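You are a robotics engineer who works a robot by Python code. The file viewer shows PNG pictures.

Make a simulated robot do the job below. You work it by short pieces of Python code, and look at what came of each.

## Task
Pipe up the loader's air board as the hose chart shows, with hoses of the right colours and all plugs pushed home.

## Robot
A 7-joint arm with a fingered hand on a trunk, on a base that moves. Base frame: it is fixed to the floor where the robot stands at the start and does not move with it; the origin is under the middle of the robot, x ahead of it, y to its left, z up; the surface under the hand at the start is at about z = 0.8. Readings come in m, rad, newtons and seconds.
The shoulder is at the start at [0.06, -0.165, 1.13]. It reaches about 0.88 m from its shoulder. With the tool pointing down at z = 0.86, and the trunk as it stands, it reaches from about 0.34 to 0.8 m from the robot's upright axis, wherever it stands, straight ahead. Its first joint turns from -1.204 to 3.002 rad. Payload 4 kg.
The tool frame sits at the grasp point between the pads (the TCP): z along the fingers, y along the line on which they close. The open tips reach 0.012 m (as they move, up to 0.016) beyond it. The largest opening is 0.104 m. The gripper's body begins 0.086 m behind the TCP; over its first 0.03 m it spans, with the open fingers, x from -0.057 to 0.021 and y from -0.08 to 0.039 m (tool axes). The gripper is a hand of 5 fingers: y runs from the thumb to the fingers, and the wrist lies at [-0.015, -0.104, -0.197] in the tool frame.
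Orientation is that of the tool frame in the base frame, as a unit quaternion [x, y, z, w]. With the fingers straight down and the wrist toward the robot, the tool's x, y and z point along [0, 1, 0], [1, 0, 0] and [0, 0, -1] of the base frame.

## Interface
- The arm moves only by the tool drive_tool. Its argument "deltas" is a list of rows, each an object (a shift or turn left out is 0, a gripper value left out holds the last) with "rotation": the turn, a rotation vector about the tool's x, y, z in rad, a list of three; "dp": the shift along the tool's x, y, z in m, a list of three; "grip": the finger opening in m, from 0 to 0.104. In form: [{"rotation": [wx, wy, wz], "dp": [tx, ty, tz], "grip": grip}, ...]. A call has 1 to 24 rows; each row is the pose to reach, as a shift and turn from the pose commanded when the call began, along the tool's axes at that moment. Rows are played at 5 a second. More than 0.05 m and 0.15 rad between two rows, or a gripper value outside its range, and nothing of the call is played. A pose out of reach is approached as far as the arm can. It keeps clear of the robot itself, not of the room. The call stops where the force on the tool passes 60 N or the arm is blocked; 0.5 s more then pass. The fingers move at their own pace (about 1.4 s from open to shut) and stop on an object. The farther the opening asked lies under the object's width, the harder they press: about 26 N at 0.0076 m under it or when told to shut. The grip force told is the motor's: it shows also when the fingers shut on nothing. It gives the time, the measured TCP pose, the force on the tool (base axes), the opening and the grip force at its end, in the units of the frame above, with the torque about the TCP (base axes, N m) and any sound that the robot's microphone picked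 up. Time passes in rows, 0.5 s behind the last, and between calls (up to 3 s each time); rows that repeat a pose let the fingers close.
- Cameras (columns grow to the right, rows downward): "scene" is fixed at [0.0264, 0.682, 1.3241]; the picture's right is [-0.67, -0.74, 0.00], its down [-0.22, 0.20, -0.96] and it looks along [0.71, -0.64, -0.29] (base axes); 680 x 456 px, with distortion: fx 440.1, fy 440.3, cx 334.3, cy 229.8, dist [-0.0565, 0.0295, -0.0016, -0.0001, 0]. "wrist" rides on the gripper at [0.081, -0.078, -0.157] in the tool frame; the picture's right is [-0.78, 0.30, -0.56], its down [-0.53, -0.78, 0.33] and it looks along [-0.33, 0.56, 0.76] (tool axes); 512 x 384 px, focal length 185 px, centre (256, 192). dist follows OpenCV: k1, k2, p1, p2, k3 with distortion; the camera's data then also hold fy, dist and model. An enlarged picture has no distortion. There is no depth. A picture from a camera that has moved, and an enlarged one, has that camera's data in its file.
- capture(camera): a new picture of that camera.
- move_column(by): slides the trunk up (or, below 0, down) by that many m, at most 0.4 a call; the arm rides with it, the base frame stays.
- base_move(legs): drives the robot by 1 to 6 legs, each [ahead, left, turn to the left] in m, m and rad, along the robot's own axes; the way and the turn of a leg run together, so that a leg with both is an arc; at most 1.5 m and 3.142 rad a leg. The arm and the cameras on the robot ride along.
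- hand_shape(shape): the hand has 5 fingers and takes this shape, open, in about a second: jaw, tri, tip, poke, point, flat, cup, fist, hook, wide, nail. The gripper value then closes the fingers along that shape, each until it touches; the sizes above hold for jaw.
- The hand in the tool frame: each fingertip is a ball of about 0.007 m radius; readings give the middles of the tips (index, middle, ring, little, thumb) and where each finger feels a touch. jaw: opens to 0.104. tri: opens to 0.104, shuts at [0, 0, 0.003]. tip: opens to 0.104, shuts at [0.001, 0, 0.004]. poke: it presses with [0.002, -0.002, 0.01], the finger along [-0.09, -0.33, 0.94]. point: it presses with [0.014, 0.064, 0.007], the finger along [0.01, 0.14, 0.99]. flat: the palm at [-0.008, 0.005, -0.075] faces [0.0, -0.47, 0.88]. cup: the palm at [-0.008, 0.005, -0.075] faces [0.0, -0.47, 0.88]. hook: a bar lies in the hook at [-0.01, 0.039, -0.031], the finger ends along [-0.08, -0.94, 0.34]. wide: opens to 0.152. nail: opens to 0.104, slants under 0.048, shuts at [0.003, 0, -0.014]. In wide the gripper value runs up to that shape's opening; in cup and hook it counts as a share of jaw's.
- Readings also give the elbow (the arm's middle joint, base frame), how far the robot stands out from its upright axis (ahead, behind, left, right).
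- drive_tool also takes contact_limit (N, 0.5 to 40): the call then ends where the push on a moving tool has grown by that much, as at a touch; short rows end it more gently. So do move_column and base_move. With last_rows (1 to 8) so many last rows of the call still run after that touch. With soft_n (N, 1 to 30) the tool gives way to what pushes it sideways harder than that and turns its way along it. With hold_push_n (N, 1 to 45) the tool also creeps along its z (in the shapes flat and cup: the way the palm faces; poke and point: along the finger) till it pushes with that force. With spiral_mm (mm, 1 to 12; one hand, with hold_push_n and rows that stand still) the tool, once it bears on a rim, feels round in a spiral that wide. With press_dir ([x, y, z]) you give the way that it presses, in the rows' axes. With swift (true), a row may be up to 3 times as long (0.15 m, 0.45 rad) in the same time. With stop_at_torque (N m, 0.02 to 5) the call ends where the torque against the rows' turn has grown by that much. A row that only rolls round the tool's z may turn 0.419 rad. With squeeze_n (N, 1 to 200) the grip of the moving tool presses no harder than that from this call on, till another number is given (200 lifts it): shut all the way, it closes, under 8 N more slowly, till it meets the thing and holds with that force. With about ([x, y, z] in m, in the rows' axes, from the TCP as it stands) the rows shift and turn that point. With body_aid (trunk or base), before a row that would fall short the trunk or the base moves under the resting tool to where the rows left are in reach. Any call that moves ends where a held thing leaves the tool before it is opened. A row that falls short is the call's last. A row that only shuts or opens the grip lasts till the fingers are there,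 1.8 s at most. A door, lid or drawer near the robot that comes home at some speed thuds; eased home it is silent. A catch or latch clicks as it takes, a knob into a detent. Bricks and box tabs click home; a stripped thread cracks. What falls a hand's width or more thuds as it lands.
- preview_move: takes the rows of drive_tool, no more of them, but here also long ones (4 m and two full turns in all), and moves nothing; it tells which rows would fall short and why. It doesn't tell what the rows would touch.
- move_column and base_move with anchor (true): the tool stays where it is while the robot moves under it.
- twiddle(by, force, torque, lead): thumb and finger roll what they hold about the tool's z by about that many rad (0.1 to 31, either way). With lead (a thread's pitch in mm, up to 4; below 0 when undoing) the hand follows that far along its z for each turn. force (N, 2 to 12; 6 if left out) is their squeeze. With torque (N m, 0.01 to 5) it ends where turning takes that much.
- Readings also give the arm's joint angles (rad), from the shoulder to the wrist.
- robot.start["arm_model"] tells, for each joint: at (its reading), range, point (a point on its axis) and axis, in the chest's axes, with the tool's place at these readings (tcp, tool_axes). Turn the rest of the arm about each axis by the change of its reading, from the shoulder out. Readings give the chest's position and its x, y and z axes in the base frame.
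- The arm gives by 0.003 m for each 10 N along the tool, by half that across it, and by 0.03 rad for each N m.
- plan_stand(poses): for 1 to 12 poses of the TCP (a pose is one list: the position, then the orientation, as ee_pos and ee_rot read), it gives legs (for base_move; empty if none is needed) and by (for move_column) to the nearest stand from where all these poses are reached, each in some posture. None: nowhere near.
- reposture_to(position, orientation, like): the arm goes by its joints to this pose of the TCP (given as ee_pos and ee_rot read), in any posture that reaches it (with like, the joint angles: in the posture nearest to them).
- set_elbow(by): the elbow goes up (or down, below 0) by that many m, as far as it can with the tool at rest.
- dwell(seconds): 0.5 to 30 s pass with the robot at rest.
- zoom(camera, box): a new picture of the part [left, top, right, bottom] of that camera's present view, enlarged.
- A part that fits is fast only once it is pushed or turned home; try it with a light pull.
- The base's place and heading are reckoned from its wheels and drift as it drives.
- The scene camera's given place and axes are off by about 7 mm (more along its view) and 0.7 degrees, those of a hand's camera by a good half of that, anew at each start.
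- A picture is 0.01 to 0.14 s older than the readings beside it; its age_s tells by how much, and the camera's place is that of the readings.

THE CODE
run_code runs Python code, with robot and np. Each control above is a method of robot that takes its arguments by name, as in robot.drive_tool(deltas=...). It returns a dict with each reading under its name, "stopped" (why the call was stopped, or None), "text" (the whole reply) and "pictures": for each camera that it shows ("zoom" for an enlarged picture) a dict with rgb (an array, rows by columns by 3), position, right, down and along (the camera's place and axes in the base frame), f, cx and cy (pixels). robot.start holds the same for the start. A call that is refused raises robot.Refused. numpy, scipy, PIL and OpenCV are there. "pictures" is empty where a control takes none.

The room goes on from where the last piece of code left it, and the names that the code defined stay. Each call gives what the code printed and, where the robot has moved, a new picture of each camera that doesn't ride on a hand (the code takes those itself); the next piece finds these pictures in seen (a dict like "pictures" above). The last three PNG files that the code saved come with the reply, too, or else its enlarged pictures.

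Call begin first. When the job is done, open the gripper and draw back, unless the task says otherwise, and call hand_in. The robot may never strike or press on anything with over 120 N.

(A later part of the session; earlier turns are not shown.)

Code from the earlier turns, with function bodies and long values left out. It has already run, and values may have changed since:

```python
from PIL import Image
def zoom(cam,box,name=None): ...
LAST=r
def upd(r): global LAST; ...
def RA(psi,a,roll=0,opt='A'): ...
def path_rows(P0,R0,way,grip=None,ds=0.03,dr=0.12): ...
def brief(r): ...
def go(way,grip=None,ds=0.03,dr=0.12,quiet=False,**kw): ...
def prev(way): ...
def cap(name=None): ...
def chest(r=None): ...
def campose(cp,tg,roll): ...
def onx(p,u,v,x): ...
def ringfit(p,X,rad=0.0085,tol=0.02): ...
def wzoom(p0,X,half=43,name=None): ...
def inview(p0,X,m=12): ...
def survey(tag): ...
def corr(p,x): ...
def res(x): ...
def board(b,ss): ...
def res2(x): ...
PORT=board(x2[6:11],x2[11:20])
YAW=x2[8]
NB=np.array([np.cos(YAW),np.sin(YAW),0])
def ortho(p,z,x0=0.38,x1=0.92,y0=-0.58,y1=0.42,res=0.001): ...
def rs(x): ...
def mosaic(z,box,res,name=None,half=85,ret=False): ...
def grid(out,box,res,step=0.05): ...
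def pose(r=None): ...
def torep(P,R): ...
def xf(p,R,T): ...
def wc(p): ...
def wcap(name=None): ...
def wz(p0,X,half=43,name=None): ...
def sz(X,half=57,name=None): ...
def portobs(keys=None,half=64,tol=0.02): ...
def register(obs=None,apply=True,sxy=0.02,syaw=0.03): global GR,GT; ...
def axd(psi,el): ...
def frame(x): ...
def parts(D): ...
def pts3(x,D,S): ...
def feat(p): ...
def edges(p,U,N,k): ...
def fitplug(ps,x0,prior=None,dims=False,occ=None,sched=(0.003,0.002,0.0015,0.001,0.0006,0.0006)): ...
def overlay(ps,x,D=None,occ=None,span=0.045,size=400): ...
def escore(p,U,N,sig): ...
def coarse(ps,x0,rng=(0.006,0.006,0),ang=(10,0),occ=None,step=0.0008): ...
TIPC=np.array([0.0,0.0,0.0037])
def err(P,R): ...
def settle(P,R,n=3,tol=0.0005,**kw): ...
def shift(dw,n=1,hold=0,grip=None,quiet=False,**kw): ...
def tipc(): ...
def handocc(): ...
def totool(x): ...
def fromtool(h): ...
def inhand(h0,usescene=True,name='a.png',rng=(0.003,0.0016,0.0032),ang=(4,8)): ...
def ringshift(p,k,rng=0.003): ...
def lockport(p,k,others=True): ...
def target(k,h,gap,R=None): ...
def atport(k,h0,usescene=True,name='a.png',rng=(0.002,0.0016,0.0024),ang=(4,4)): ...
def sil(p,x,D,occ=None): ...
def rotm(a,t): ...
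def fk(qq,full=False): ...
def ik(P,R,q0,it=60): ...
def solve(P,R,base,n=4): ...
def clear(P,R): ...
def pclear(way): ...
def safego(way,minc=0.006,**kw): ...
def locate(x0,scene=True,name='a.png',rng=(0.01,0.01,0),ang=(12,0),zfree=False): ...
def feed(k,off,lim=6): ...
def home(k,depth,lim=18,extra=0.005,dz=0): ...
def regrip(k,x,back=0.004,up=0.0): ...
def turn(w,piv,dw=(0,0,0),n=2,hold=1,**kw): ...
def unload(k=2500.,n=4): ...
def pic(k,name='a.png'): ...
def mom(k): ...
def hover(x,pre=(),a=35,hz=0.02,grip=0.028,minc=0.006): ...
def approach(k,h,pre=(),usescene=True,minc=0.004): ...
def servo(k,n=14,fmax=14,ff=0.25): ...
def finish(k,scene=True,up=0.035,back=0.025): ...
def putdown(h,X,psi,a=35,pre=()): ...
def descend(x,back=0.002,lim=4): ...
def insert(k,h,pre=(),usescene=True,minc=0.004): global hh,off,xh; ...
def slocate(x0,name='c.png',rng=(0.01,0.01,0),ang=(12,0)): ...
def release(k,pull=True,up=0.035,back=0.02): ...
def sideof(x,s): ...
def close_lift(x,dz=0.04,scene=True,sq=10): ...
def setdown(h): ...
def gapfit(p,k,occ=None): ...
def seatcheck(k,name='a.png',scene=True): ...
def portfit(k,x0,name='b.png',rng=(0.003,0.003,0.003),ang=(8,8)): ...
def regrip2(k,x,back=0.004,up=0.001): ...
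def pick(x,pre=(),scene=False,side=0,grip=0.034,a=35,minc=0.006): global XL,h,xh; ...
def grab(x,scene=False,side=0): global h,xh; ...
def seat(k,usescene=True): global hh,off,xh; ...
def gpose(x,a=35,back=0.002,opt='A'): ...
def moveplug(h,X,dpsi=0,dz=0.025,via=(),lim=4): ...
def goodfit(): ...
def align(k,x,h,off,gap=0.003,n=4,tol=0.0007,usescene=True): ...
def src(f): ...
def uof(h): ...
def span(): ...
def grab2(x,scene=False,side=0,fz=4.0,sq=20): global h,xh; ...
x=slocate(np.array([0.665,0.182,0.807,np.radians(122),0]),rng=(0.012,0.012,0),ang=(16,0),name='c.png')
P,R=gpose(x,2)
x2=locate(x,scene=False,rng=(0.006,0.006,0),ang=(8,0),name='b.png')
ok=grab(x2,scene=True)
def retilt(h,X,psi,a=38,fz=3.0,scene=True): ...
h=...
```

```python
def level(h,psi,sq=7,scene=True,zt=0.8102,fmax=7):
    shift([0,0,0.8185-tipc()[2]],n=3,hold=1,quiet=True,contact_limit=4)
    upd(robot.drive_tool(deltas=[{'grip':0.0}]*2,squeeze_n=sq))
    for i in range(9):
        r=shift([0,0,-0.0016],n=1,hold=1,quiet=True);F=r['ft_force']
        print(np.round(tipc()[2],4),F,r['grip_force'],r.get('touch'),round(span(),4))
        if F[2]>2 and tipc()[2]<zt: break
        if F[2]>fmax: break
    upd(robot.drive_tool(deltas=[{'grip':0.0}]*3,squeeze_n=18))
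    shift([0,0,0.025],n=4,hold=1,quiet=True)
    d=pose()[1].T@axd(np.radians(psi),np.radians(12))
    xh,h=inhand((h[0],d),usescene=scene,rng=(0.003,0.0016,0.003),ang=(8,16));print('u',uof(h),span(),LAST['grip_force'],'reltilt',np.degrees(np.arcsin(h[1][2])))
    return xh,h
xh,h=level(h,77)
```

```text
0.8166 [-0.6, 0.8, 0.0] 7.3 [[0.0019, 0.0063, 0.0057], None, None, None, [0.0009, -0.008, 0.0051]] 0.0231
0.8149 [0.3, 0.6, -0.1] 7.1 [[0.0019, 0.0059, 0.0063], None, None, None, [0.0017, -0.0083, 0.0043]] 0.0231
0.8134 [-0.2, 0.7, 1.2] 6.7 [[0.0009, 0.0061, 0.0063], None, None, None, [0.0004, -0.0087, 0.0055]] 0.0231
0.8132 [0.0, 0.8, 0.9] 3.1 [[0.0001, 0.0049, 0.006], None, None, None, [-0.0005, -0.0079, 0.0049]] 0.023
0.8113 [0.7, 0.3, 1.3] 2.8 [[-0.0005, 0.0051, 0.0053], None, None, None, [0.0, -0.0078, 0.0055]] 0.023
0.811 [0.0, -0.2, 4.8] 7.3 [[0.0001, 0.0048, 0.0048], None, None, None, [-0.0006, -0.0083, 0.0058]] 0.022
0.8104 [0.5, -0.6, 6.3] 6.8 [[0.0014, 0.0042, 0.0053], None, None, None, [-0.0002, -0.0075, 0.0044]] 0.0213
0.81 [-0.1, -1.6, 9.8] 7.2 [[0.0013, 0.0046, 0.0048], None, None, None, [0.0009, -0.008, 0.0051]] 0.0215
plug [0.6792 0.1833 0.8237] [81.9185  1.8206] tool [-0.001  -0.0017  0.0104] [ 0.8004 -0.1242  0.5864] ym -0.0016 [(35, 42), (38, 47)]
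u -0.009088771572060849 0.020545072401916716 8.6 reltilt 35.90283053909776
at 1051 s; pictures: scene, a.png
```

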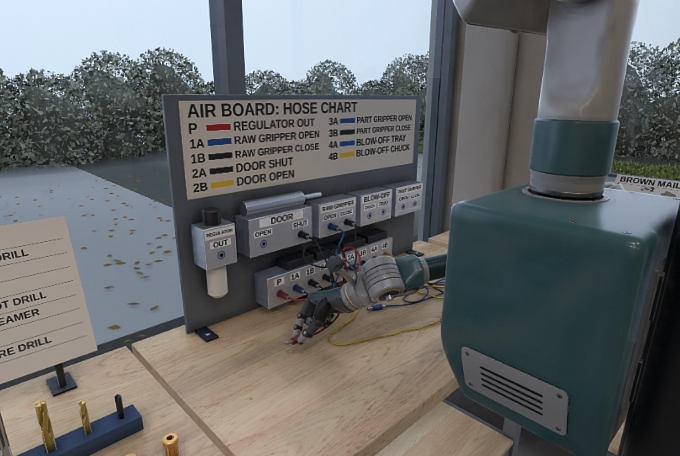

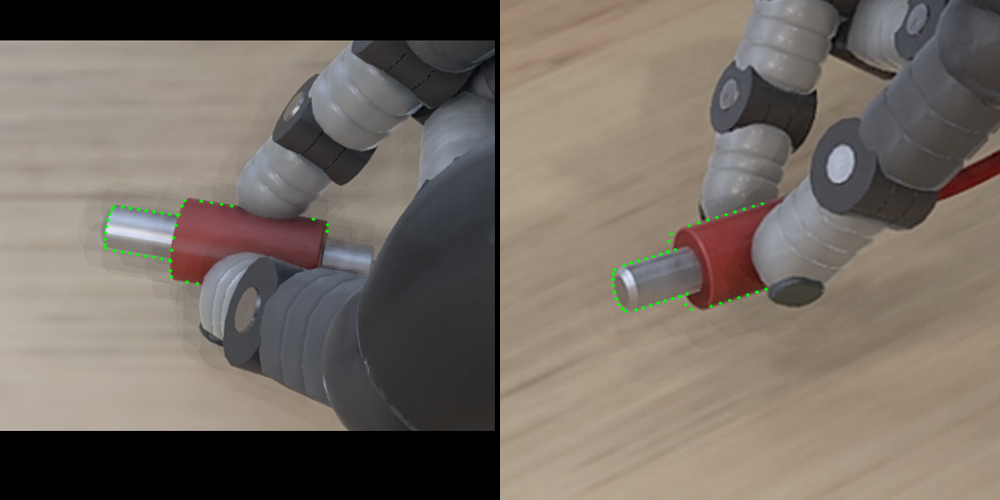

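```python
xq=fromtool(h)
shift([0,0,-0.02],n=10,contact_limit=2,quiet=True)
shift([0,0,0],n=1,grip=0.034,quiet=True,squeeze_n=200); shift([0,0,0.03],n=3,hold=1,quiet=True)
x=slocate(np.r_[xq[:2],0.807,np.radians(100),0],rng=(0.02,0.02,0),ang=(32,0),name='c.png')
if fitplug.q[0][0]>0.7*fitplug.q[0][1]:
    P,R=gpose(x,14)
    r=safego([(P+[0,0,0.03],R),(P+[0,0,0.02],R)],grip=0.034)
    upd(robot.dwell(seconds=0.5))
    x2=locate(x,scene=False,rng=(0.006,0.006,0),ang=(8,0),name='b.png')
```

```text
t 1053.6 pos [0.6781, 0.1734, 0.8155] F [-0.2, 0.3, 2.8] T [-0.03, -0.03, -0.01] w 0.0034 gf 9.4 q [0.895, 0.864, -1.365, 1.972, -2.822, 0.822, -1.22] STOP stopped in row 10: the force on the tool changed by as much as was asked; the commanded pose now lies on the row's line, as far along as the tool got
   > touch: [[-0.0002, 0.0049, 0.0066], -, -, -, [-0.0012, -0.0068, 0.0049]]
   > stopped in row 10: the force on the tool changed by as much as was asked; the commanded pose now lies on the row's line, as far along as the tool got
plug [0.6706 0.1829 0.807 ] [113.941    0.0707] [(61, 71)]
clear (0.0457, 'pip4-table')
t 1057.9 pos [0.6713, 0.1737, 0.8309] F [0.6, 0.1, -0.6] T [0.0, 0.02, -0.04] w 0.0344 gf 0.0 q [1.302, 0.819, -1.637, 1.852, -2.135, 0.74, -2.253]  
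plug [0.6712 0.1816 0.8067] [113.4233  -1.6467] [(57, 62)]
at 1058 s; pictures: scene, c.png, b.png
```

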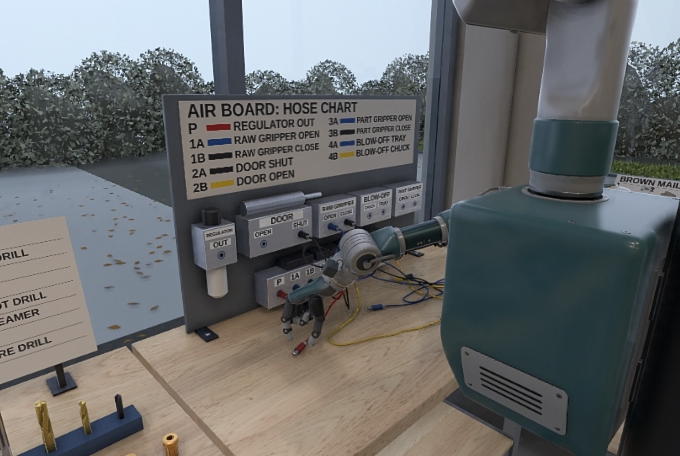

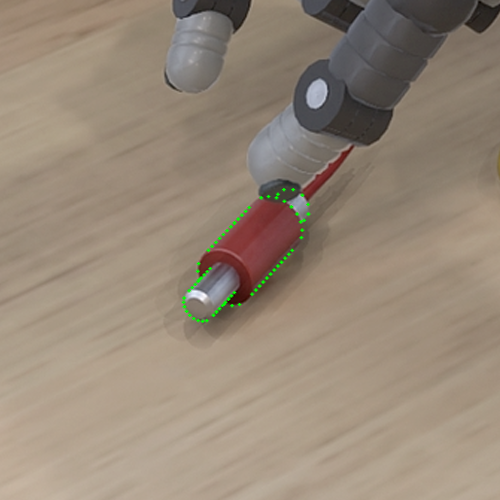

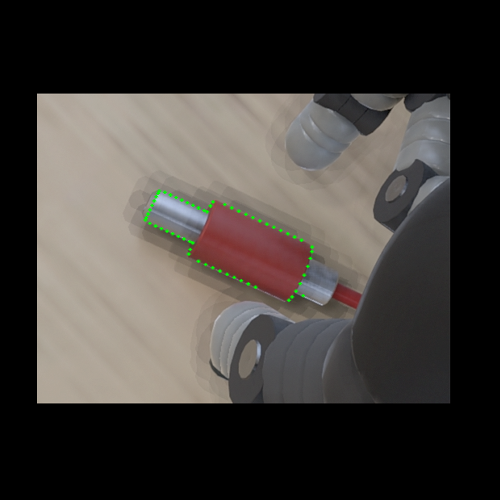

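```python
def uof(h):
    f=np.array(LAST['fingertips']);m=(f[0]+f[4])/2;d=h[1];n=np.array([d[2],0,-d[0]]);n/=np.linalg.norm(n)
    return round(float((h[0]-m)@n),4)
def hstate(h): print('offset',uof(h),'span',round(span(),4),'gf',LAST['grip_force'],'reltilt',round(float(np.degrees(np.arcsin(h[1][2]))),1),LAST.get('touch'))
def deepen(h,X,psi,a=40,fz=9,scene=True):
    R=RA(psi,a);P=np.r_[X[:2],0.83]-R@TIPC
    r=safego([(P,R)],minc=0.003,ds=0.015,dr=0.1,quiet=True)
    if r is None or r['stopped']: return None
    shift([0,0,0.8175-tipc()[2]],n=3,hold=1,quiet=True)
    for i in range(8):
        r=shift([0,0,-0.002],n=1,hold=1,quiet=True);F=r['ft_force']
        print(np.round(tipc()[2],4),F,r['grip_force'],r.get('touch'),round(span(),4))
        if F[2]>fz: break
    shift([0,0,0.03],n=4,hold=1,quiet=True)
    xh,h=inhand(h,usescene=scene,rng=(0.003,0.0016,0.003),ang=(8,16));hstate(h)
    return xh,h
ok=grab(x2,scene=True);hstate(h)
if ok and LAST['grip_force']>15:
    res_=deepen(h,np.array([0.675,0.18]),80)
    if res_: xh,h=res_
```

```text
t 1061.1 pos [0.6707, 0.1744, 0.8128] F [-0.65, -0.04, 3.9] T [-0.04, 0.0, -0.02] w 0.0347 gf 0.0 q [1.279, 0.803, -1.663, 1.822, -2.169, 0.702, -2.236] STOP stopped in row 6: the force on the tool changed by as much as was asked; the commanded pose now lies on the row's line, as far along as the tool got
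   > touch: [-, -, -, -, [-0.0059, -0.0276, 0.0114]]
   > stopped in row 6: the force on the tool changed by as much as was asked; the commanded pose now lies on the row's line, as far along as the tool got
tip-target along,left,up [ 0.1 -0.   2.5] [-0.65, -0.04, 3.9] 0.0347 [None, None, None, None, [-0.0059, -0.0276, 0.0114]]
t 1063.2 pos [0.6705, 0.1745, 0.8129] F [-0.3, -0.29, 2.3] T [-0.04, 0.01, 0.04] w 0.0068 gf 3.9 q [1.279, 0.803, -1.663, 1.824, -2.173, 0.703, -2.234]  
   > touch: [[0.0009, 0.0043, 0.0055], -, -, -, [0.0004, -0.0099, 0.004]]
t 1065.8 pos [0.67, 0.1737, 0.8526] F [0.9, 0.3, 0.1] T [0.0, 0.0, 0.02] w 0.0071 gf 4.1 q [1.347, 0.827, -1.637, 1.874, -2.093, 0.766, -2.255]  
   > touch: [[0.0015, 0.0045, 0.0049], -, -, -, [0.0009, -0.0087, 0.0022]]
[ 0.0008  0.01    0.0046  0.0013 -0.0151  0.0028] span 0.025169425897306436
plug [0.6686 0.1816 0.847 ] [115.5187   3.7884] tool [ 0.0028 -0.0015  0.0065] [ 0.9832 -0.0259  0.1809] ym -0.0026 [(36, 45), (56, 57)]
gf 8.5 u -0.003738072429849801
offset -0.0028 span 0.0236 gf 8.5 reltilt 10.4 [[0.0014, 0.0052, 0.0052], None, None, None, [0.0026, -0.0096, 0.0033]]
at 1067 s; pictures: scene, a.png
```

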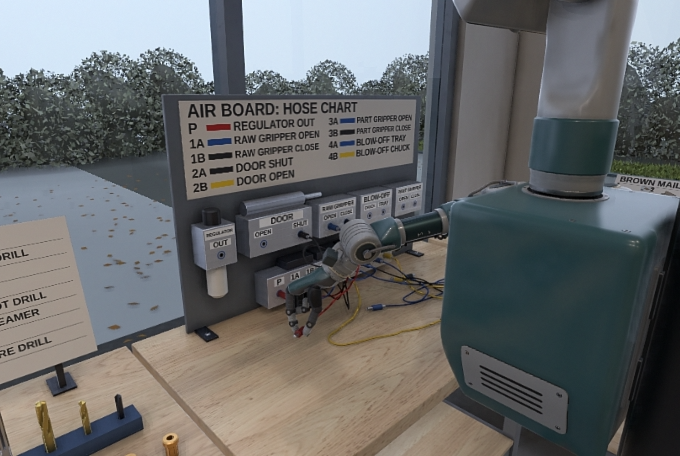

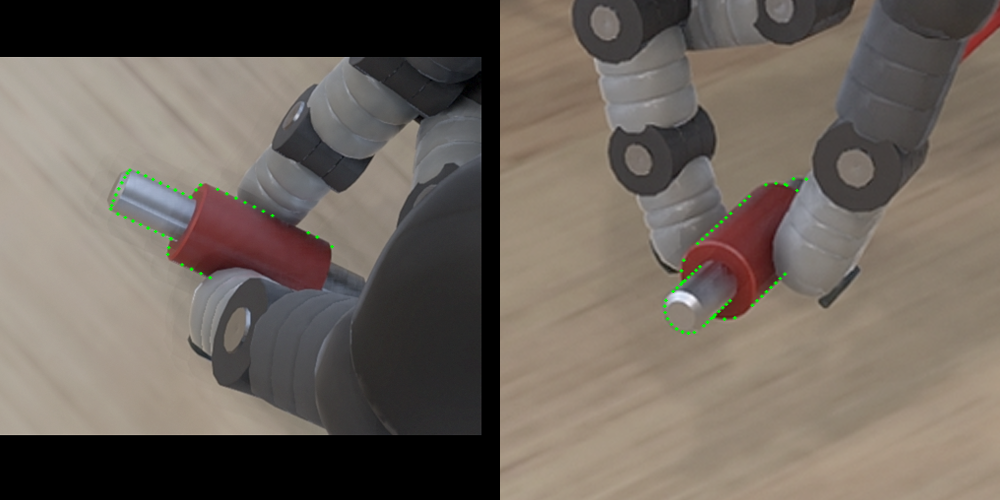

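```python
def deepen(h,X,psi,a=40,fz=9,zt=0.8125,scene=True):
    R=RA(psi,a);P=np.r_[X[:2],0.83]-R@TIPC
    r=safego([(P,R)],minc=0.003,ds=0.015,dr=0.1,quiet=True)
    if r is None or r['stopped']: return None
    shift([0,0,0.818-tipc()[2]],n=3,hold=1,quiet=True)
    for i in range(8):
        r=shift([0,0,-0.0017],n=1,hold=1,quiet=True);F=r['ft_force']
        print(np.round(tipc()[2],4),F,r['grip_force'],r.get('touch'),round(span(),4))
        if F[2]>fz or tipc()[2]<zt: break
    shift([0,0,0.03],n=4,hold=1,quiet=True)
    xh,h=inhand(h,usescene=scene,rng=(0.003,0.0016,0.003),ang=(8,20));hstate(h)
    return xh,h
upd(robot.drive_tool(deltas=[{'grip':0.0}]*2,squeeze_n=28));print(LAST['grip_force'])
res_=deepen(h,np.array([0.675,0.18]),80,fz=8)
if res_: xh,h=res_
```

```text
11.6
clear (0.0293, 'pip4-table')
0.8176 [0.5, 0.2, -0.9] 12.3 [[0.0014, 0.004, 0.0048], None, None, None, [0.001, -0.0089, 0.0027]] 0.0231
0.8147 [-0.8, 0.2, 0.3] 11.8 [[0.0008, 0.005, 0.0037], None, None, None, [0.0014, -0.0089, 0.0034]] 0.0231
0.8138 [-0.2, 1.2, 0.0] 11.5 [[0.0019, 0.0056, 0.0044], None, None, None, [0.0008, -0.0098, 0.0025]] 0.0231
0.8124 [0.2, 1.6, 1.6] 11.4 [[0.0009, 0.0046, 0.0037], None, None, None, [0.0014, -0.009, 0.0029]] 0.0231
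plug [0.6729 0.1823 0.8411] [84.6041 26.174 ] tool [ 0.0001 -0.0021  0.0055] [ 0.969  -0.0735  0.2359] ym -0.0023 [(32, 40), (47, 48)]
offset -0.0021 span 0.0231 gf 12.1 reltilt 13.6 [[0.0009, 0.0046, 0.004], None, None, None, [-0.0004, -0.0088, 0.0029]]
at 1074 s; pictures: scene, a.png
```

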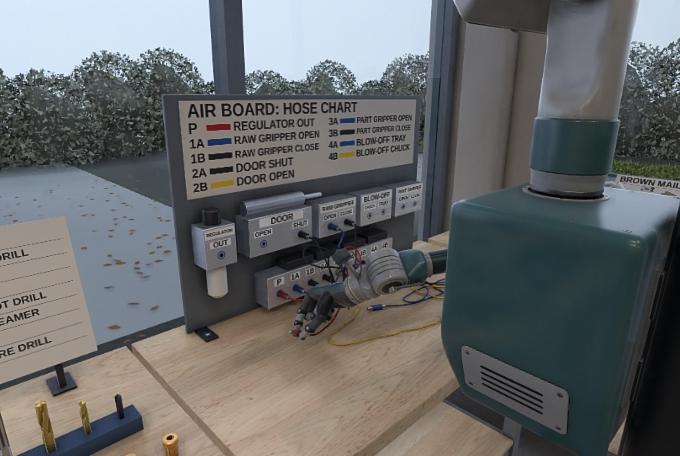

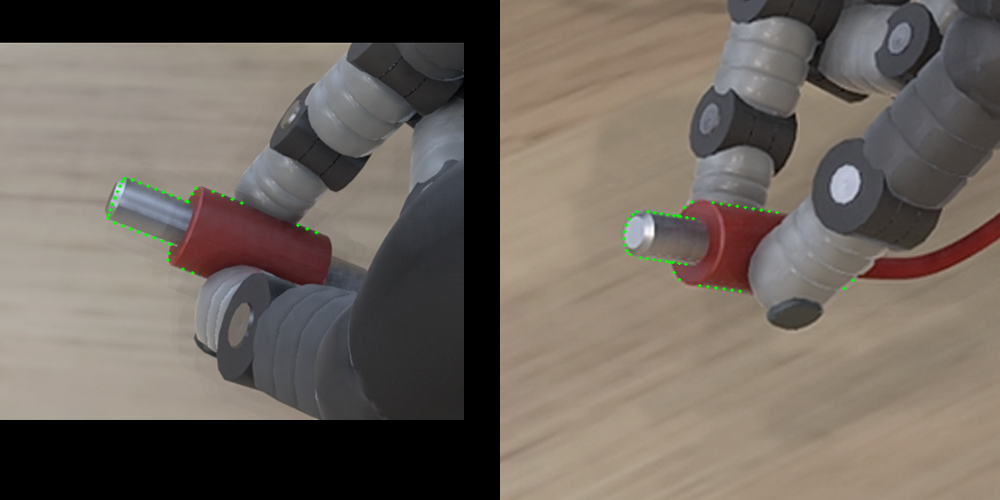

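```python
res_=deepen(h,np.array([0.675,0.18]),80,fz=7,zt=0.8095)
if res_: xh,h=res_
```

```text
clear (0.0293, 'pip4-table')
0.8148 [0.1, 0.0, 0.0] 11.7 [[0.0006, 0.0056, 0.0042], None, None, None, [-0.0001, -0.0095, 0.0028]] 0.0231
0.8136 [0.6, -0.1, 0.6] 11.4 [[0.0011, 0.0052, 0.004], None, None, None, [0.0005, -0.0089, 0.0028]] 0.0231
0.8132 [0.0, 0.4, 0.9] 12.0 [[0.0012, 0.0049, 0.0048], None, None, None, [0.0014, -0.0093, 0.0028]] 0.0236
0.8102 [0.0, 0.9, 2.7] 22.0 [[0.001, 0.005, 0.0042], None, None, None, [0.0017, -0.0088, 0.0029]] 0.0238
0.811 [0.1, 1.2, 4.1] 26.0 [[0.0016, 0.0052, 0.004], None, None, None, [0.0022, -0.0079, 0.0027]] 0.0218
0.8107 [0.0, 0.7, 6.4] 26.0 [[0.0004, 0.0041, 0.0042], None, None, None, [0.001, -0.0073, 0.0034]] 0.0218
0.8097 [-1.1, 0.8, 6.9] 26.1 [[0.0004, 0.0045, 0.0051], None, None, None, [0.001, -0.008, 0.0031]] 0.0218
0.8085 [-0.9, 1.1, 9.7] 25.4 [[0.0014, 0.0051, 0.0034], None, None, None, [0.0015, -0.0095, 0.0027]] 0.0218
plug [0.6748 0.1808 0.8304] [86.1363 21.885 ] tool [-0.0006 -0.0015  0.0076] [ 0.9458 -0.1008  0.3088] ym -0.0019 [(36, 40), (45, 48)]
offset -0.0036 span 0.0228 gf 11.4 reltilt 18.0 [[-0.0001, 0.0049, 0.0055], None, None, None, [0.0001, -0.0092, 0.0033]]
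at 1083 s; pictures: scene, a.png
```

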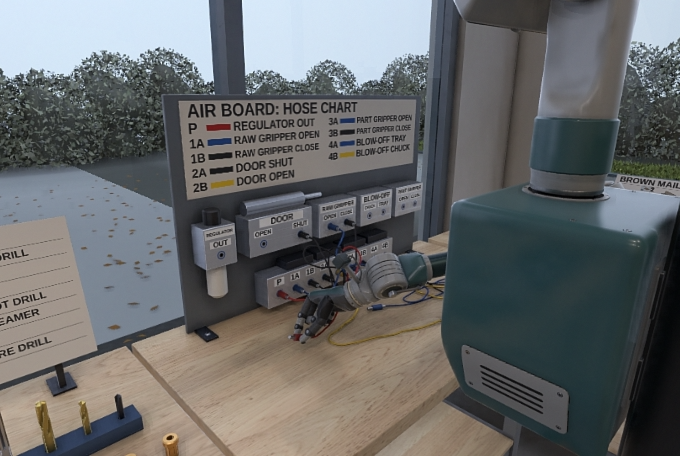

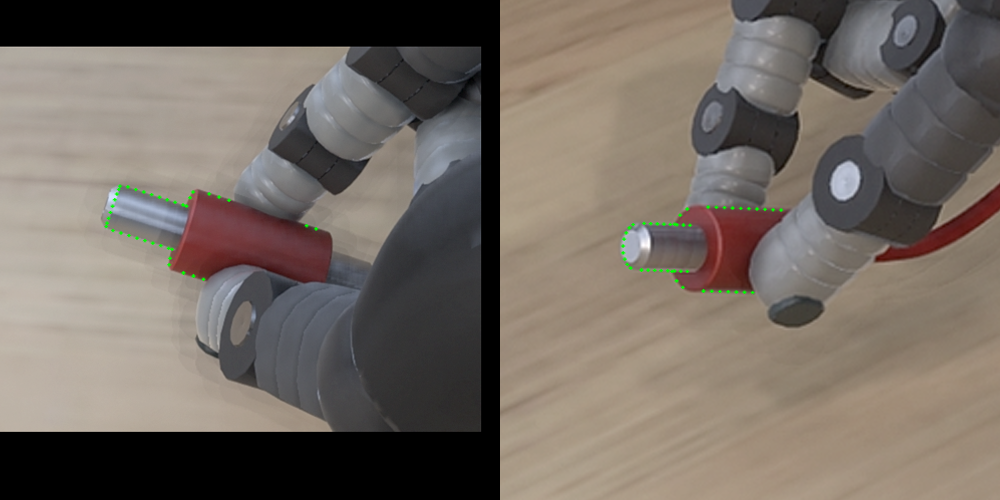

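```python
def qapproach(k,h,pre=(),usescene=True,minc=0.003,n=2):
    P,R=target(k,h,0.009,RA(np.degrees(YAW),25))
    r=safego(list(pre)+[(P-NB*0.03+[0,0,0.003],R)],ds=0.016,dr=0.1,minc=minc,quiet=True)
    if r is None or r['stopped']: return None
    x,h=inhand(h,usescene=usescene,name='c.png',ang=(8,8));hstate(h)
    if uof(h)<-0.0065 or span()<0.0205: print('WEAK');return None
    P,R=target(k,h,0.006,RA(np.degrees(YAW),25))
    r=safego([(P,R),(P,R)],ds=0.008,contact_limit=5,minc=minc,quiet=True)
    if r is None or r['stopped']: return None
    x,h,off=atport(k,h,usescene)
    x,h,off=align(k,x,h,off,gap=0.003,usescene=usescene,tol=0.001,n=n);hstate(h)
    print('clear',clear(*pose()),clear(pose()[0]+NB*(0.0135-off[0]),pose()[1]))
    return x,h,off
res_=qapproach('RG',h,pre=[(np.array([0.69,0.21,0.90]),RA(55,28))])
if res_:
    xh,hh,off=res_
    if np.hypot(off[1],off[2])<0.0013:
        feed('RG',off,lim=5)
        xh,hh,off=atport('RG',hh,True,rng=(0.003,0.0016,0.0016),ang=(0,0),name='b.png');hstate(hh)
```

```text
clear (0.0479, 'pip4-table')
plug [0.7734 0.2616 0.9936] [-9.9243 -2.0988] tool [ 0.0011 -0.0003  0.0079] [0.9323 0.1016 0.347 ] ym -0.0014 [(31, 39), (33, 37)]
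offset -0.0042 span 0.0231 gf 11.8 reltilt 20.3 [[0.001, 0.0063, 0.0046], None, None, None, [0.0028, -0.0089, 0.004]]
clear (0.0331, 'pip-face')
  ring [('RG', [0.3, -1.0], 0.12)]
  ring [('RG', [-0.2, 0.6], 0.11), ('DO', [0.2, 0.1], 0.68)]
RG tip (in,left,up) mm [-7.   3.3 -1.3] yaw,el [ 5.  -1.5] tool [ 0.0004 -0.0019  0.0066] [0.9293 0.0085 0.3691] ym -0.0034 [(16, 38), (30, 34)]
  ring [('RG', [0.3, -0.9], 0.13)]
  ring [('RG', [-0.4, 0.5], 0.11), ('DO', [0.1, 0.1], 0.68)]
RG tip (in,left,up) mm [-8.   6.4  0.7] yaw,el [9.6 1.5] tool [ 0.     -0.003   0.0058] [ 0.9444 -0.0725  0.3207] ym -0.0034 [(34, 40), (33, 34)]
no ring
  ring [('RG', [-0.4, 0.4], 0.15), ('DO', [0.2, 0.1], 0.68)]
RG tip (in,left,up) mm [-4.   1.5  3.8] yaw,el [5.1 4.2] tool [-0.0004 -0.0026  0.0054] [ 0.9598 -0.1035  0.261 ] ym -0.0025 [(32, 39), (34, 35)]
no ring
  ring [('DO', [0.1, 0.1], 0.68)]
RG tip (in,left,up) mm [-5.7 -2.6 -2.1] yaw,el [-5.5 -4.2] tool [-0.0025 -0.001   0.0058] [ 0.9445 -0.0121  0.3282] ym -0.0025 [(23, 34), (34, 36)]
offset -0.0026 span 0.0202 gf 11.6 reltilt 19.2 [[0.0006, 0.0045, 0.0043], None, None, None, [0.0, -0.0077, 0.0026]]
clear (0.0194, 'cam-plate') (0.003, 'thenar-face')
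at 1095 s; pictures: scene, c.png, a.png
```

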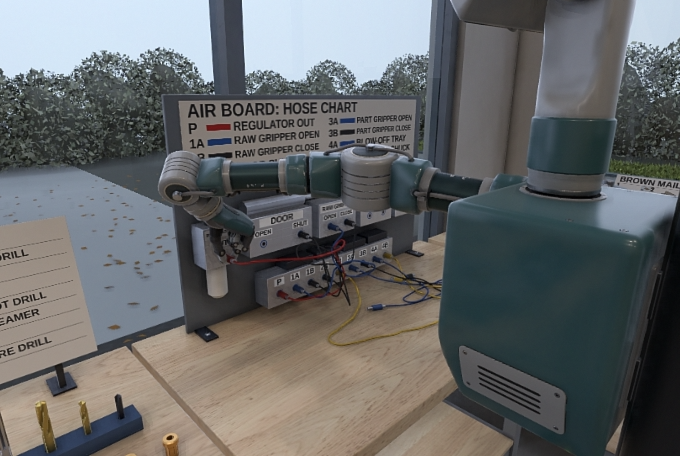

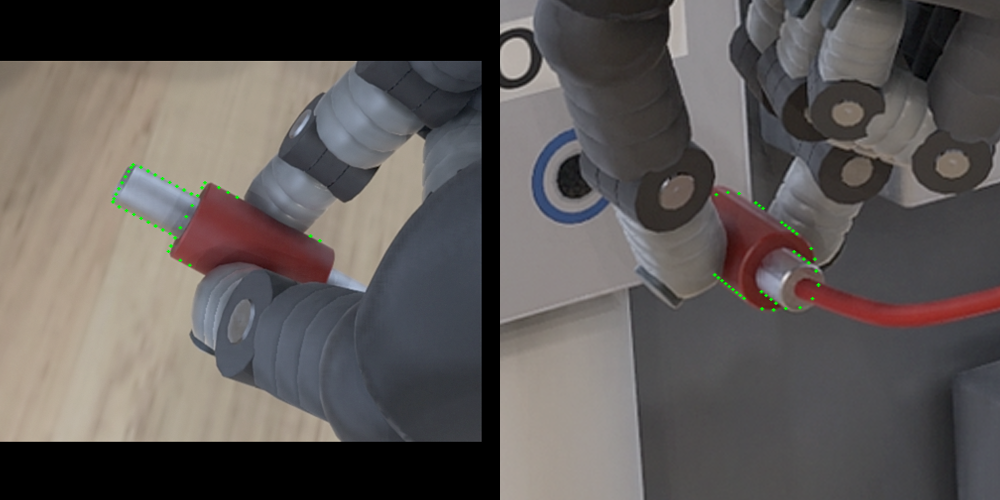

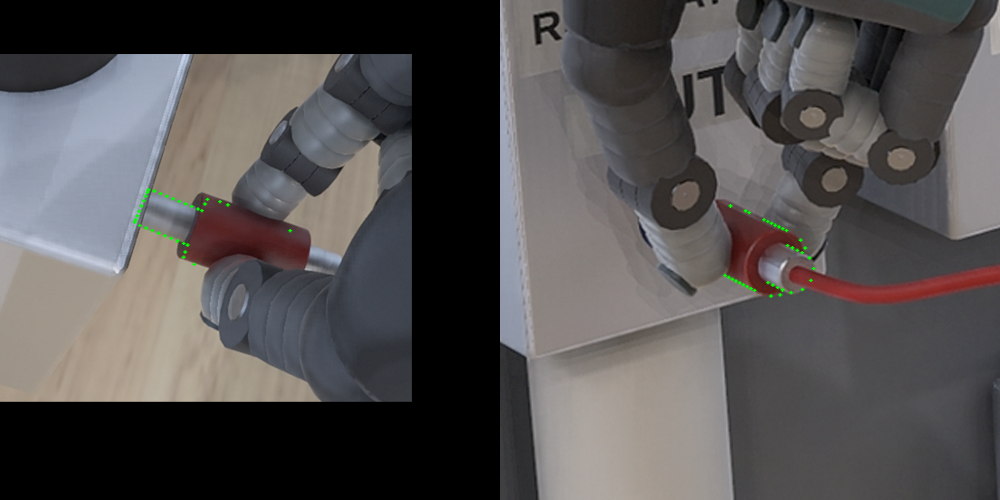

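```python
P0,R0=pose()
R1_=RA(45,20)
r=go([(P0-NB*0.04+[0,-0.01,-0.02],R0),(np.array([0.70,0.21,0.83]),R1_)],ds=0.025,dr=0.12)
print(span())
if LAST.get('touch'):
    shift([0,0,-0.02],n=10,contact_limit=2,quiet=True)
shift([0,0,0],n=1,grip=0.034,quiet=True,squeeze_n=200); shift([0,0,0.04],n=3,hold=1,quiet=True)
p=zoom('scene',[255,205,415,375]);Image.fromarray(p['rgb']).save('a.png')
```

```text
t 1097.0 pos [0.6986, 0.204, 0.8294] F [0.0, -0.3, -0.3] T [0.02, 0.0, -0.01] w 0.0046 gf 11.9 q [1.585, 0.382, -2.033, 1.829, -2.389, 1.396, -0.548]  
   > touch: [[0.0006, 0.006, 0.0041], -, -, -, [0.0011, -0.0086, 0.0035]]
0.023117309532036813
t 1099.6 pos [0.6982, 0.203, 0.8116] F [-0.3, 0.5, 1.3] T [-0.02, 0.03, -0.01] w 0.0032 gf 15.5 q [1.555, 0.372, -2.049, 1.808, -2.423, 1.388, -0.531] STOP stopped in row 10: the force on the tool changed by as much as was asked; the commanded pose now lies on the row's line, as far along as the tool got
   > touch: [[0.0025, 0.0053, 0.0047], -, -, -, [0.0002, -0.0081, 0.0039]]
   > stopped in row 10: the force on the tool changed by as much as was asked; the commanded pose now lies on the row's line, as far along as the tool got
at 1104 s; pictures: scene, a.png
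```

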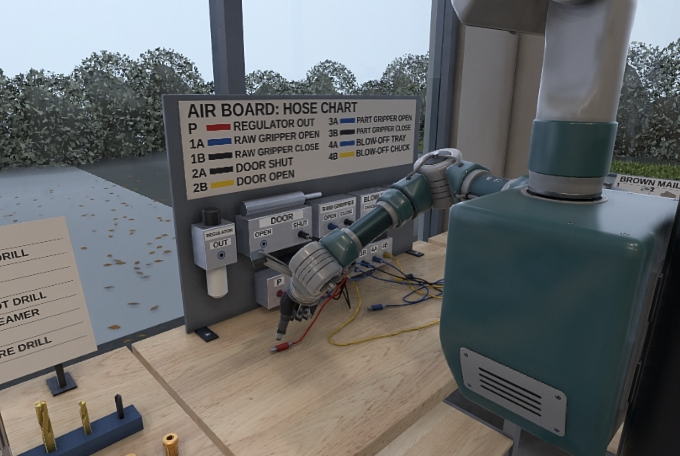

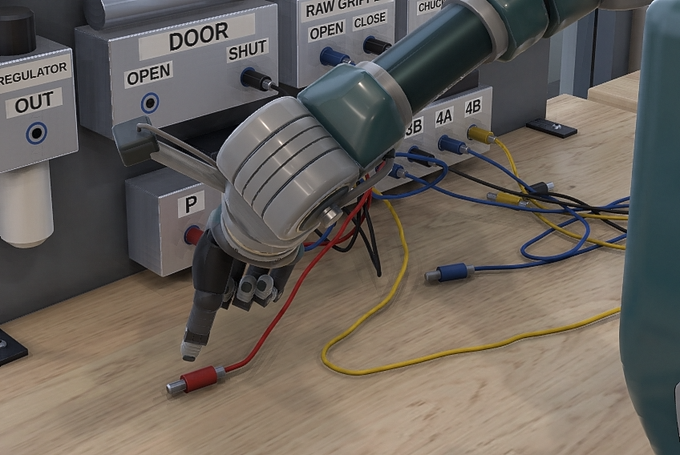

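```python
x=slocate(np.r_[0.70,0.21,0.807,np.radians(80),0],rng=(0.02,0.02,0),ang=(24,0),name='c.png')
if fitplug.q[0][0]>0.7*fitplug.q[0][1]:
    P,R=gpose(x,25)
    r=safego([(P+[0,0,0.035],R),(P+[0,0,0.02],R)],grip=0.034)
    upd(robot.dwell(seconds=0.5))
    x2=locate(x,scene=False,rng=(0.006,0.006,0),ang=(8,0),name='b.png')
    if fitplug.q[0][0]>0.75*fitplug.q[0][1]:
        ok=grab(x2,scene=True);hstate(h)
```

```text
plug [0.699  0.2088 0.807 ] [82.1748  0.392 ] [(67, 75)]
clear (0.0415, 'pip4-table')
t 1105.5 pos [0.6959, 0.2017, 0.8301] F [-0.4, -0.6, 0.4] T [0.01, 0.0, 0.01] w 0.0359 gf 0.0 q [1.606, 0.634, -2.108, 1.881, -2.616, 0.761, -0.998]  
plug [0.7009 0.208  0.807 ] [81.485  -0.1628] [(52, 57)]
tip-target along,left,up [ 0.6 -0.1  1.2] [-0.6, -0.24, 2.01] 0.0323 [None, None, None, None, [-0.0048, -0.0196, 0.0095]]
t 1111.0 pos [0.699, 0.2011, 0.8125] F [-0.97, -0.18, 4.18] T [0.01, 0.05, -0.02] w 0.0082 gf 9.8 q [1.56, 0.627, -2.105, 1.843, -2.651, 0.74, -0.99]  
   > touch: [[0.0009, 0.006, 0.0039], -, -, -, [-0.0002, -0.0103, 0.0059]]
t 1113.5 pos [0.6998, 0.2, 0.8491] F [1.0, -0.1, -0.1] T [0.01, -0.01, -0.01] w 0.007 gf 4.1 q [1.646, 0.648, -2.096, 1.901, -2.553, 0.768, -1.038]  
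   > touch: [[-0.0001, 0.0063, 0.0046], -, -, -, [0.0013, -0.0067, 0.0039]]
[ 0.001   0.011   0.0038 -0.0005 -0.0131  0.0035] span 0.024148498918152243
plug [0.6993 0.2064 0.8429] [86.0262  2.2045] tool [-0.0013 -0.0024  0.0063] [ 0.9172 -0.0691  0.3924] ym -0.0011 [(42, 43), (34, 45)]
gf 9.0 u -0.00589371114742425
offset -0.0035 span 0.0236 gf 9.0 reltilt 23.1 [[0.0015, 0.0069, 0.0043], None, None, None, [0.0008, -0.008, 0.0038]]
at 1114 s; pictures: scene, c.png, b.png, a.png
```

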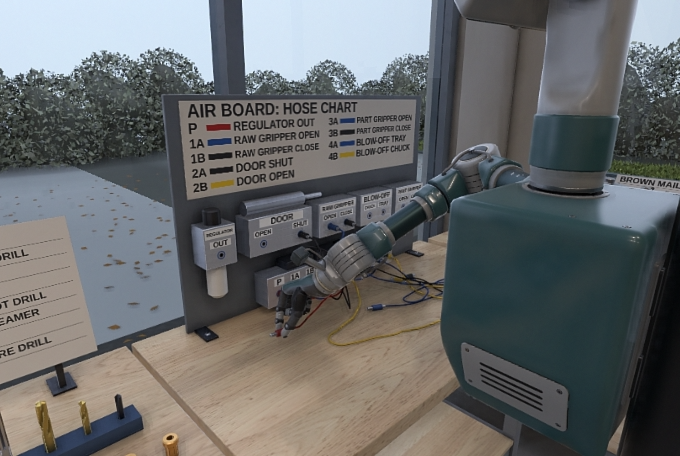

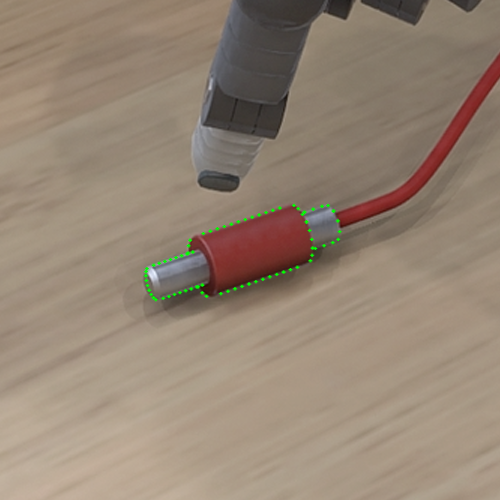

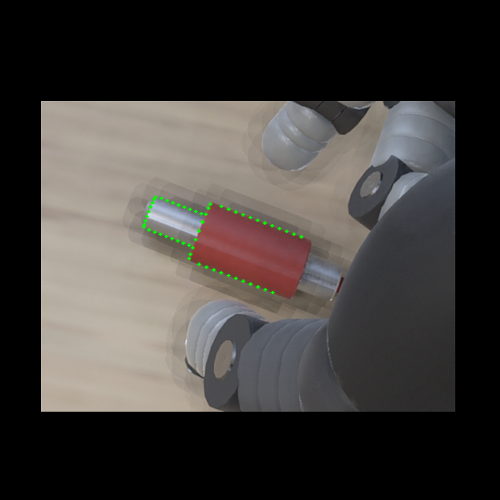

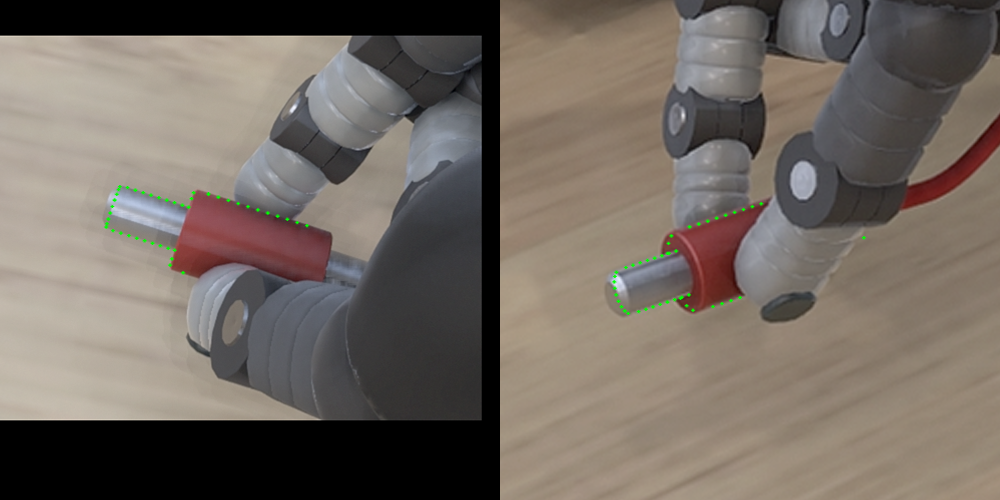

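```python
upd(robot.drive_tool(deltas=[{'grip':0.0}]*2,squeeze_n=28));print(LAST['grip_force'])
res_=deepen(h,np.array([0.70,0.205]),80,a=42,fz=4.5,zt=0.8095)
if res_: xh,h=res_
```

```text
11.9
clear (0.0272, 'pip4-table')
0.8172 [-0.2, -0.4, -0.2] 11.8 [[0.0008, 0.0075, 0.0041], None, None, None, [0.0014, -0.0077, 0.0041]] 0.0221
0.8139 [0.4, 1.3, 0.2] 11.9 [[0.0012, 0.008, 0.0045], None, None, None, [0.0009, -0.0071, 0.0044]] 0.0221
0.8129 [-0.7, 0.4, 0.4] 11.9 [[0.0013, 0.0073, 0.004], None, None, None, [0.0007, -0.0069, 0.0045]] 0.0221
0.8123 [0.6, 0.1, -0.1] 11.6 [[0.0009, 0.0073, 0.004], None, None, None, [0.0009, -0.0069, 0.0037]] 0.0221
0.8111 [-0.1, -0.1, 2.2] 13.6 [[0.0013, 0.0073, 0.0044], None, None, None, [0.0008, -0.0064, 0.0029]] 0.0221
0.8107 [0.5, 0.1, 3.5] 25.9 [[0.001, 0.0067, 0.0037], None, None, None, [0.0003, -0.007, 0.0026]] 0.0224
0.8092 [0.4, 0.0, 5.3] 25.8 [[0.0014, 0.0076, 0.0035], None, None, None, [0.0008, -0.0076, 0.0022]] 0.0224
plug [0.6985 0.2083 0.8333] [82.7161 10.5595] tool [-0.0016 -0.0009  0.0068] [ 0.8511 -0.0474  0.5228] ym -0.001 [(42, 43), (45, 46)]
offset -0.0029 span 0.023 gf 11.4 reltilt 31.5 [[-0.0004, 0.0067, 0.005], None, None, None, [-0.0004, -0.007, 0.0035]]
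at 1123 s; pictures: scene, a.png
```

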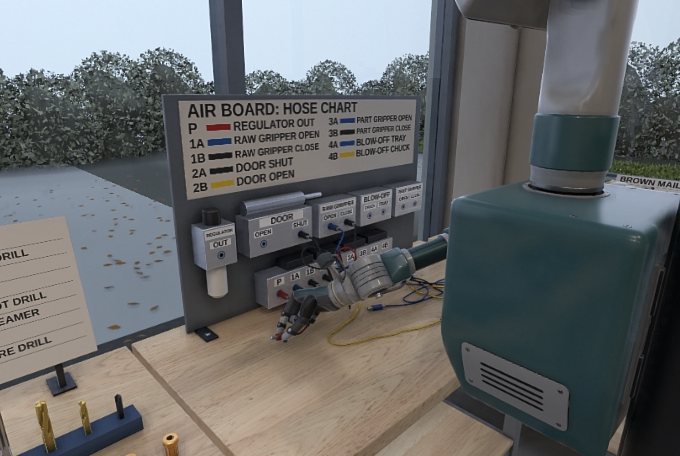

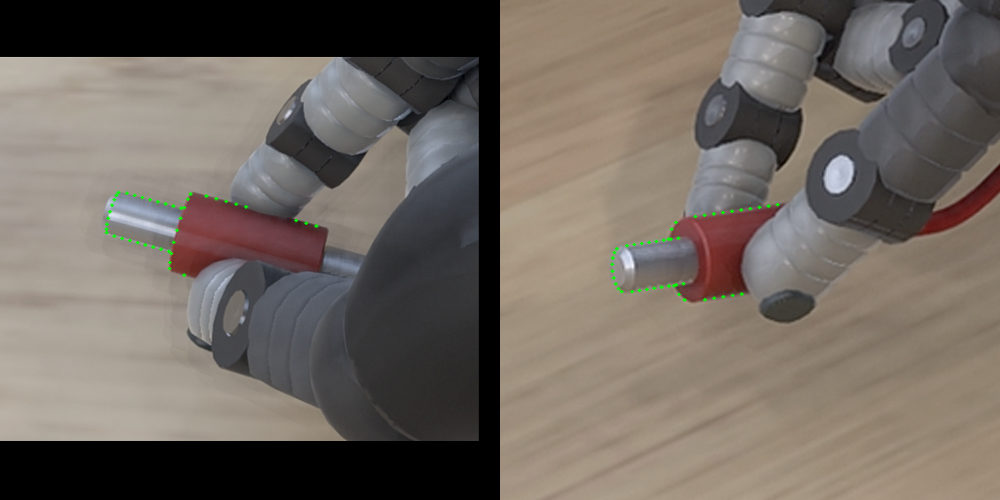

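```python
def qapproach(k,h,pre=(),usescene=True,minc=0.003,n=2):
    P,R=target(k,h,0.008,RA(np.degrees(YAW),30))
    r=safego(list(pre)+[(P-NB*0.03+[0,0,0.003],R),(P-NB*0.012,R)],ds=0.016,dr=0.1,minc=minc,quiet=True)
    if r is None or r['stopped']: return None
    r=safego([(P,R),(P,R)],ds=0.006,contact_limit=5,minc=minc,quiet=True)
    if r is None or r['stopped']: return None
    x,h,off=atport(k,h,usescene,rng=(0.003,0.0024,0.0024),ang=(8,8),name='c.png');hstate(h)
    if n: x,h,off=align(k,x,h,off,gap=0.004,usescene=usescene,tol=0.001,n=n);hstate(h)
    print('clear',clear(*pose()),clear(pose()[0]+NB*(0.0135-off[0]),pose()[1]))
    return x,h,off
res_=qapproach('RG',h,pre=[(np.array([0.70,0.22,0.90]),RA(55,35))],n=1)
if res_:
    xh,hh,off=res_
```

```text
clear (0.0507, 'pip4-table')
clear (0.045, 'pip-face')
t 1128.5 pos [0.8012, 0.2542, 0.9948] F [-0.4, 0.9, -0.9] T [-0.03, 0.01, 0.01] w 0.0001 gf 17.0 q [1.588, -0.04, -1.593, 1.1, -2.288, 1.958, -0.37] STOP stopped in row 4: the held thing left the tool; the commanded pose is now the measured one
   > heard: thud
   > stopped in row 4: the held thing left the tool; the commanded pose is now the measured one
at 1128 s; pictures: scene
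```

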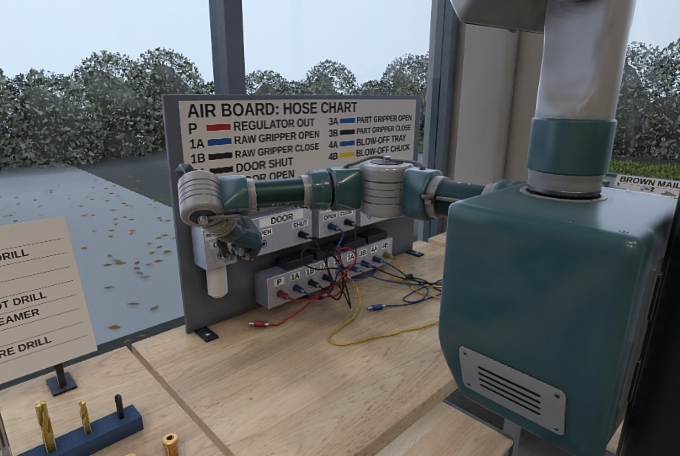

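```python
r=shift(-NB*0.07+[0,0,0.01],n=4,hold=1,contact_limit=6,quiet=True)
r=upd(robot.drive_tool(deltas=[{'grip':0.034}]*3,squeeze_n=200))
r=safego([(np.array([0.66,0.06,1.0]),RA(15,35))])
upd(robot.dwell(seconds=0.5))
p=zoom('scene',[235,215,385,365]);Image.fromarray(p['rgb']).save('a.png')
p0=wcap();Image.fromarray(p0['rgb']).resize((1024,768)).save('b.png')
p=wz(p0,np.array([0.75,0.0,0.89]),75);Image.fromarray(p['rgb']).resize((1024,768),Image.LANCZOS).save('c.png')
```

```text
clear (0.1222, 'pip-face')
t 1135.5 pos [0.6573, 0.0547, 1.0003] F [0.1, 0.2, 0.0] T [-0.02, -0.01, 0.02] w 0.0332 gf 0.1 q [2.089, 0.7, -2.159, 2.239, -2.135, 1.621, -0.094]
at 1136 s; pictures: scene, a.png, b.png, c.png
```

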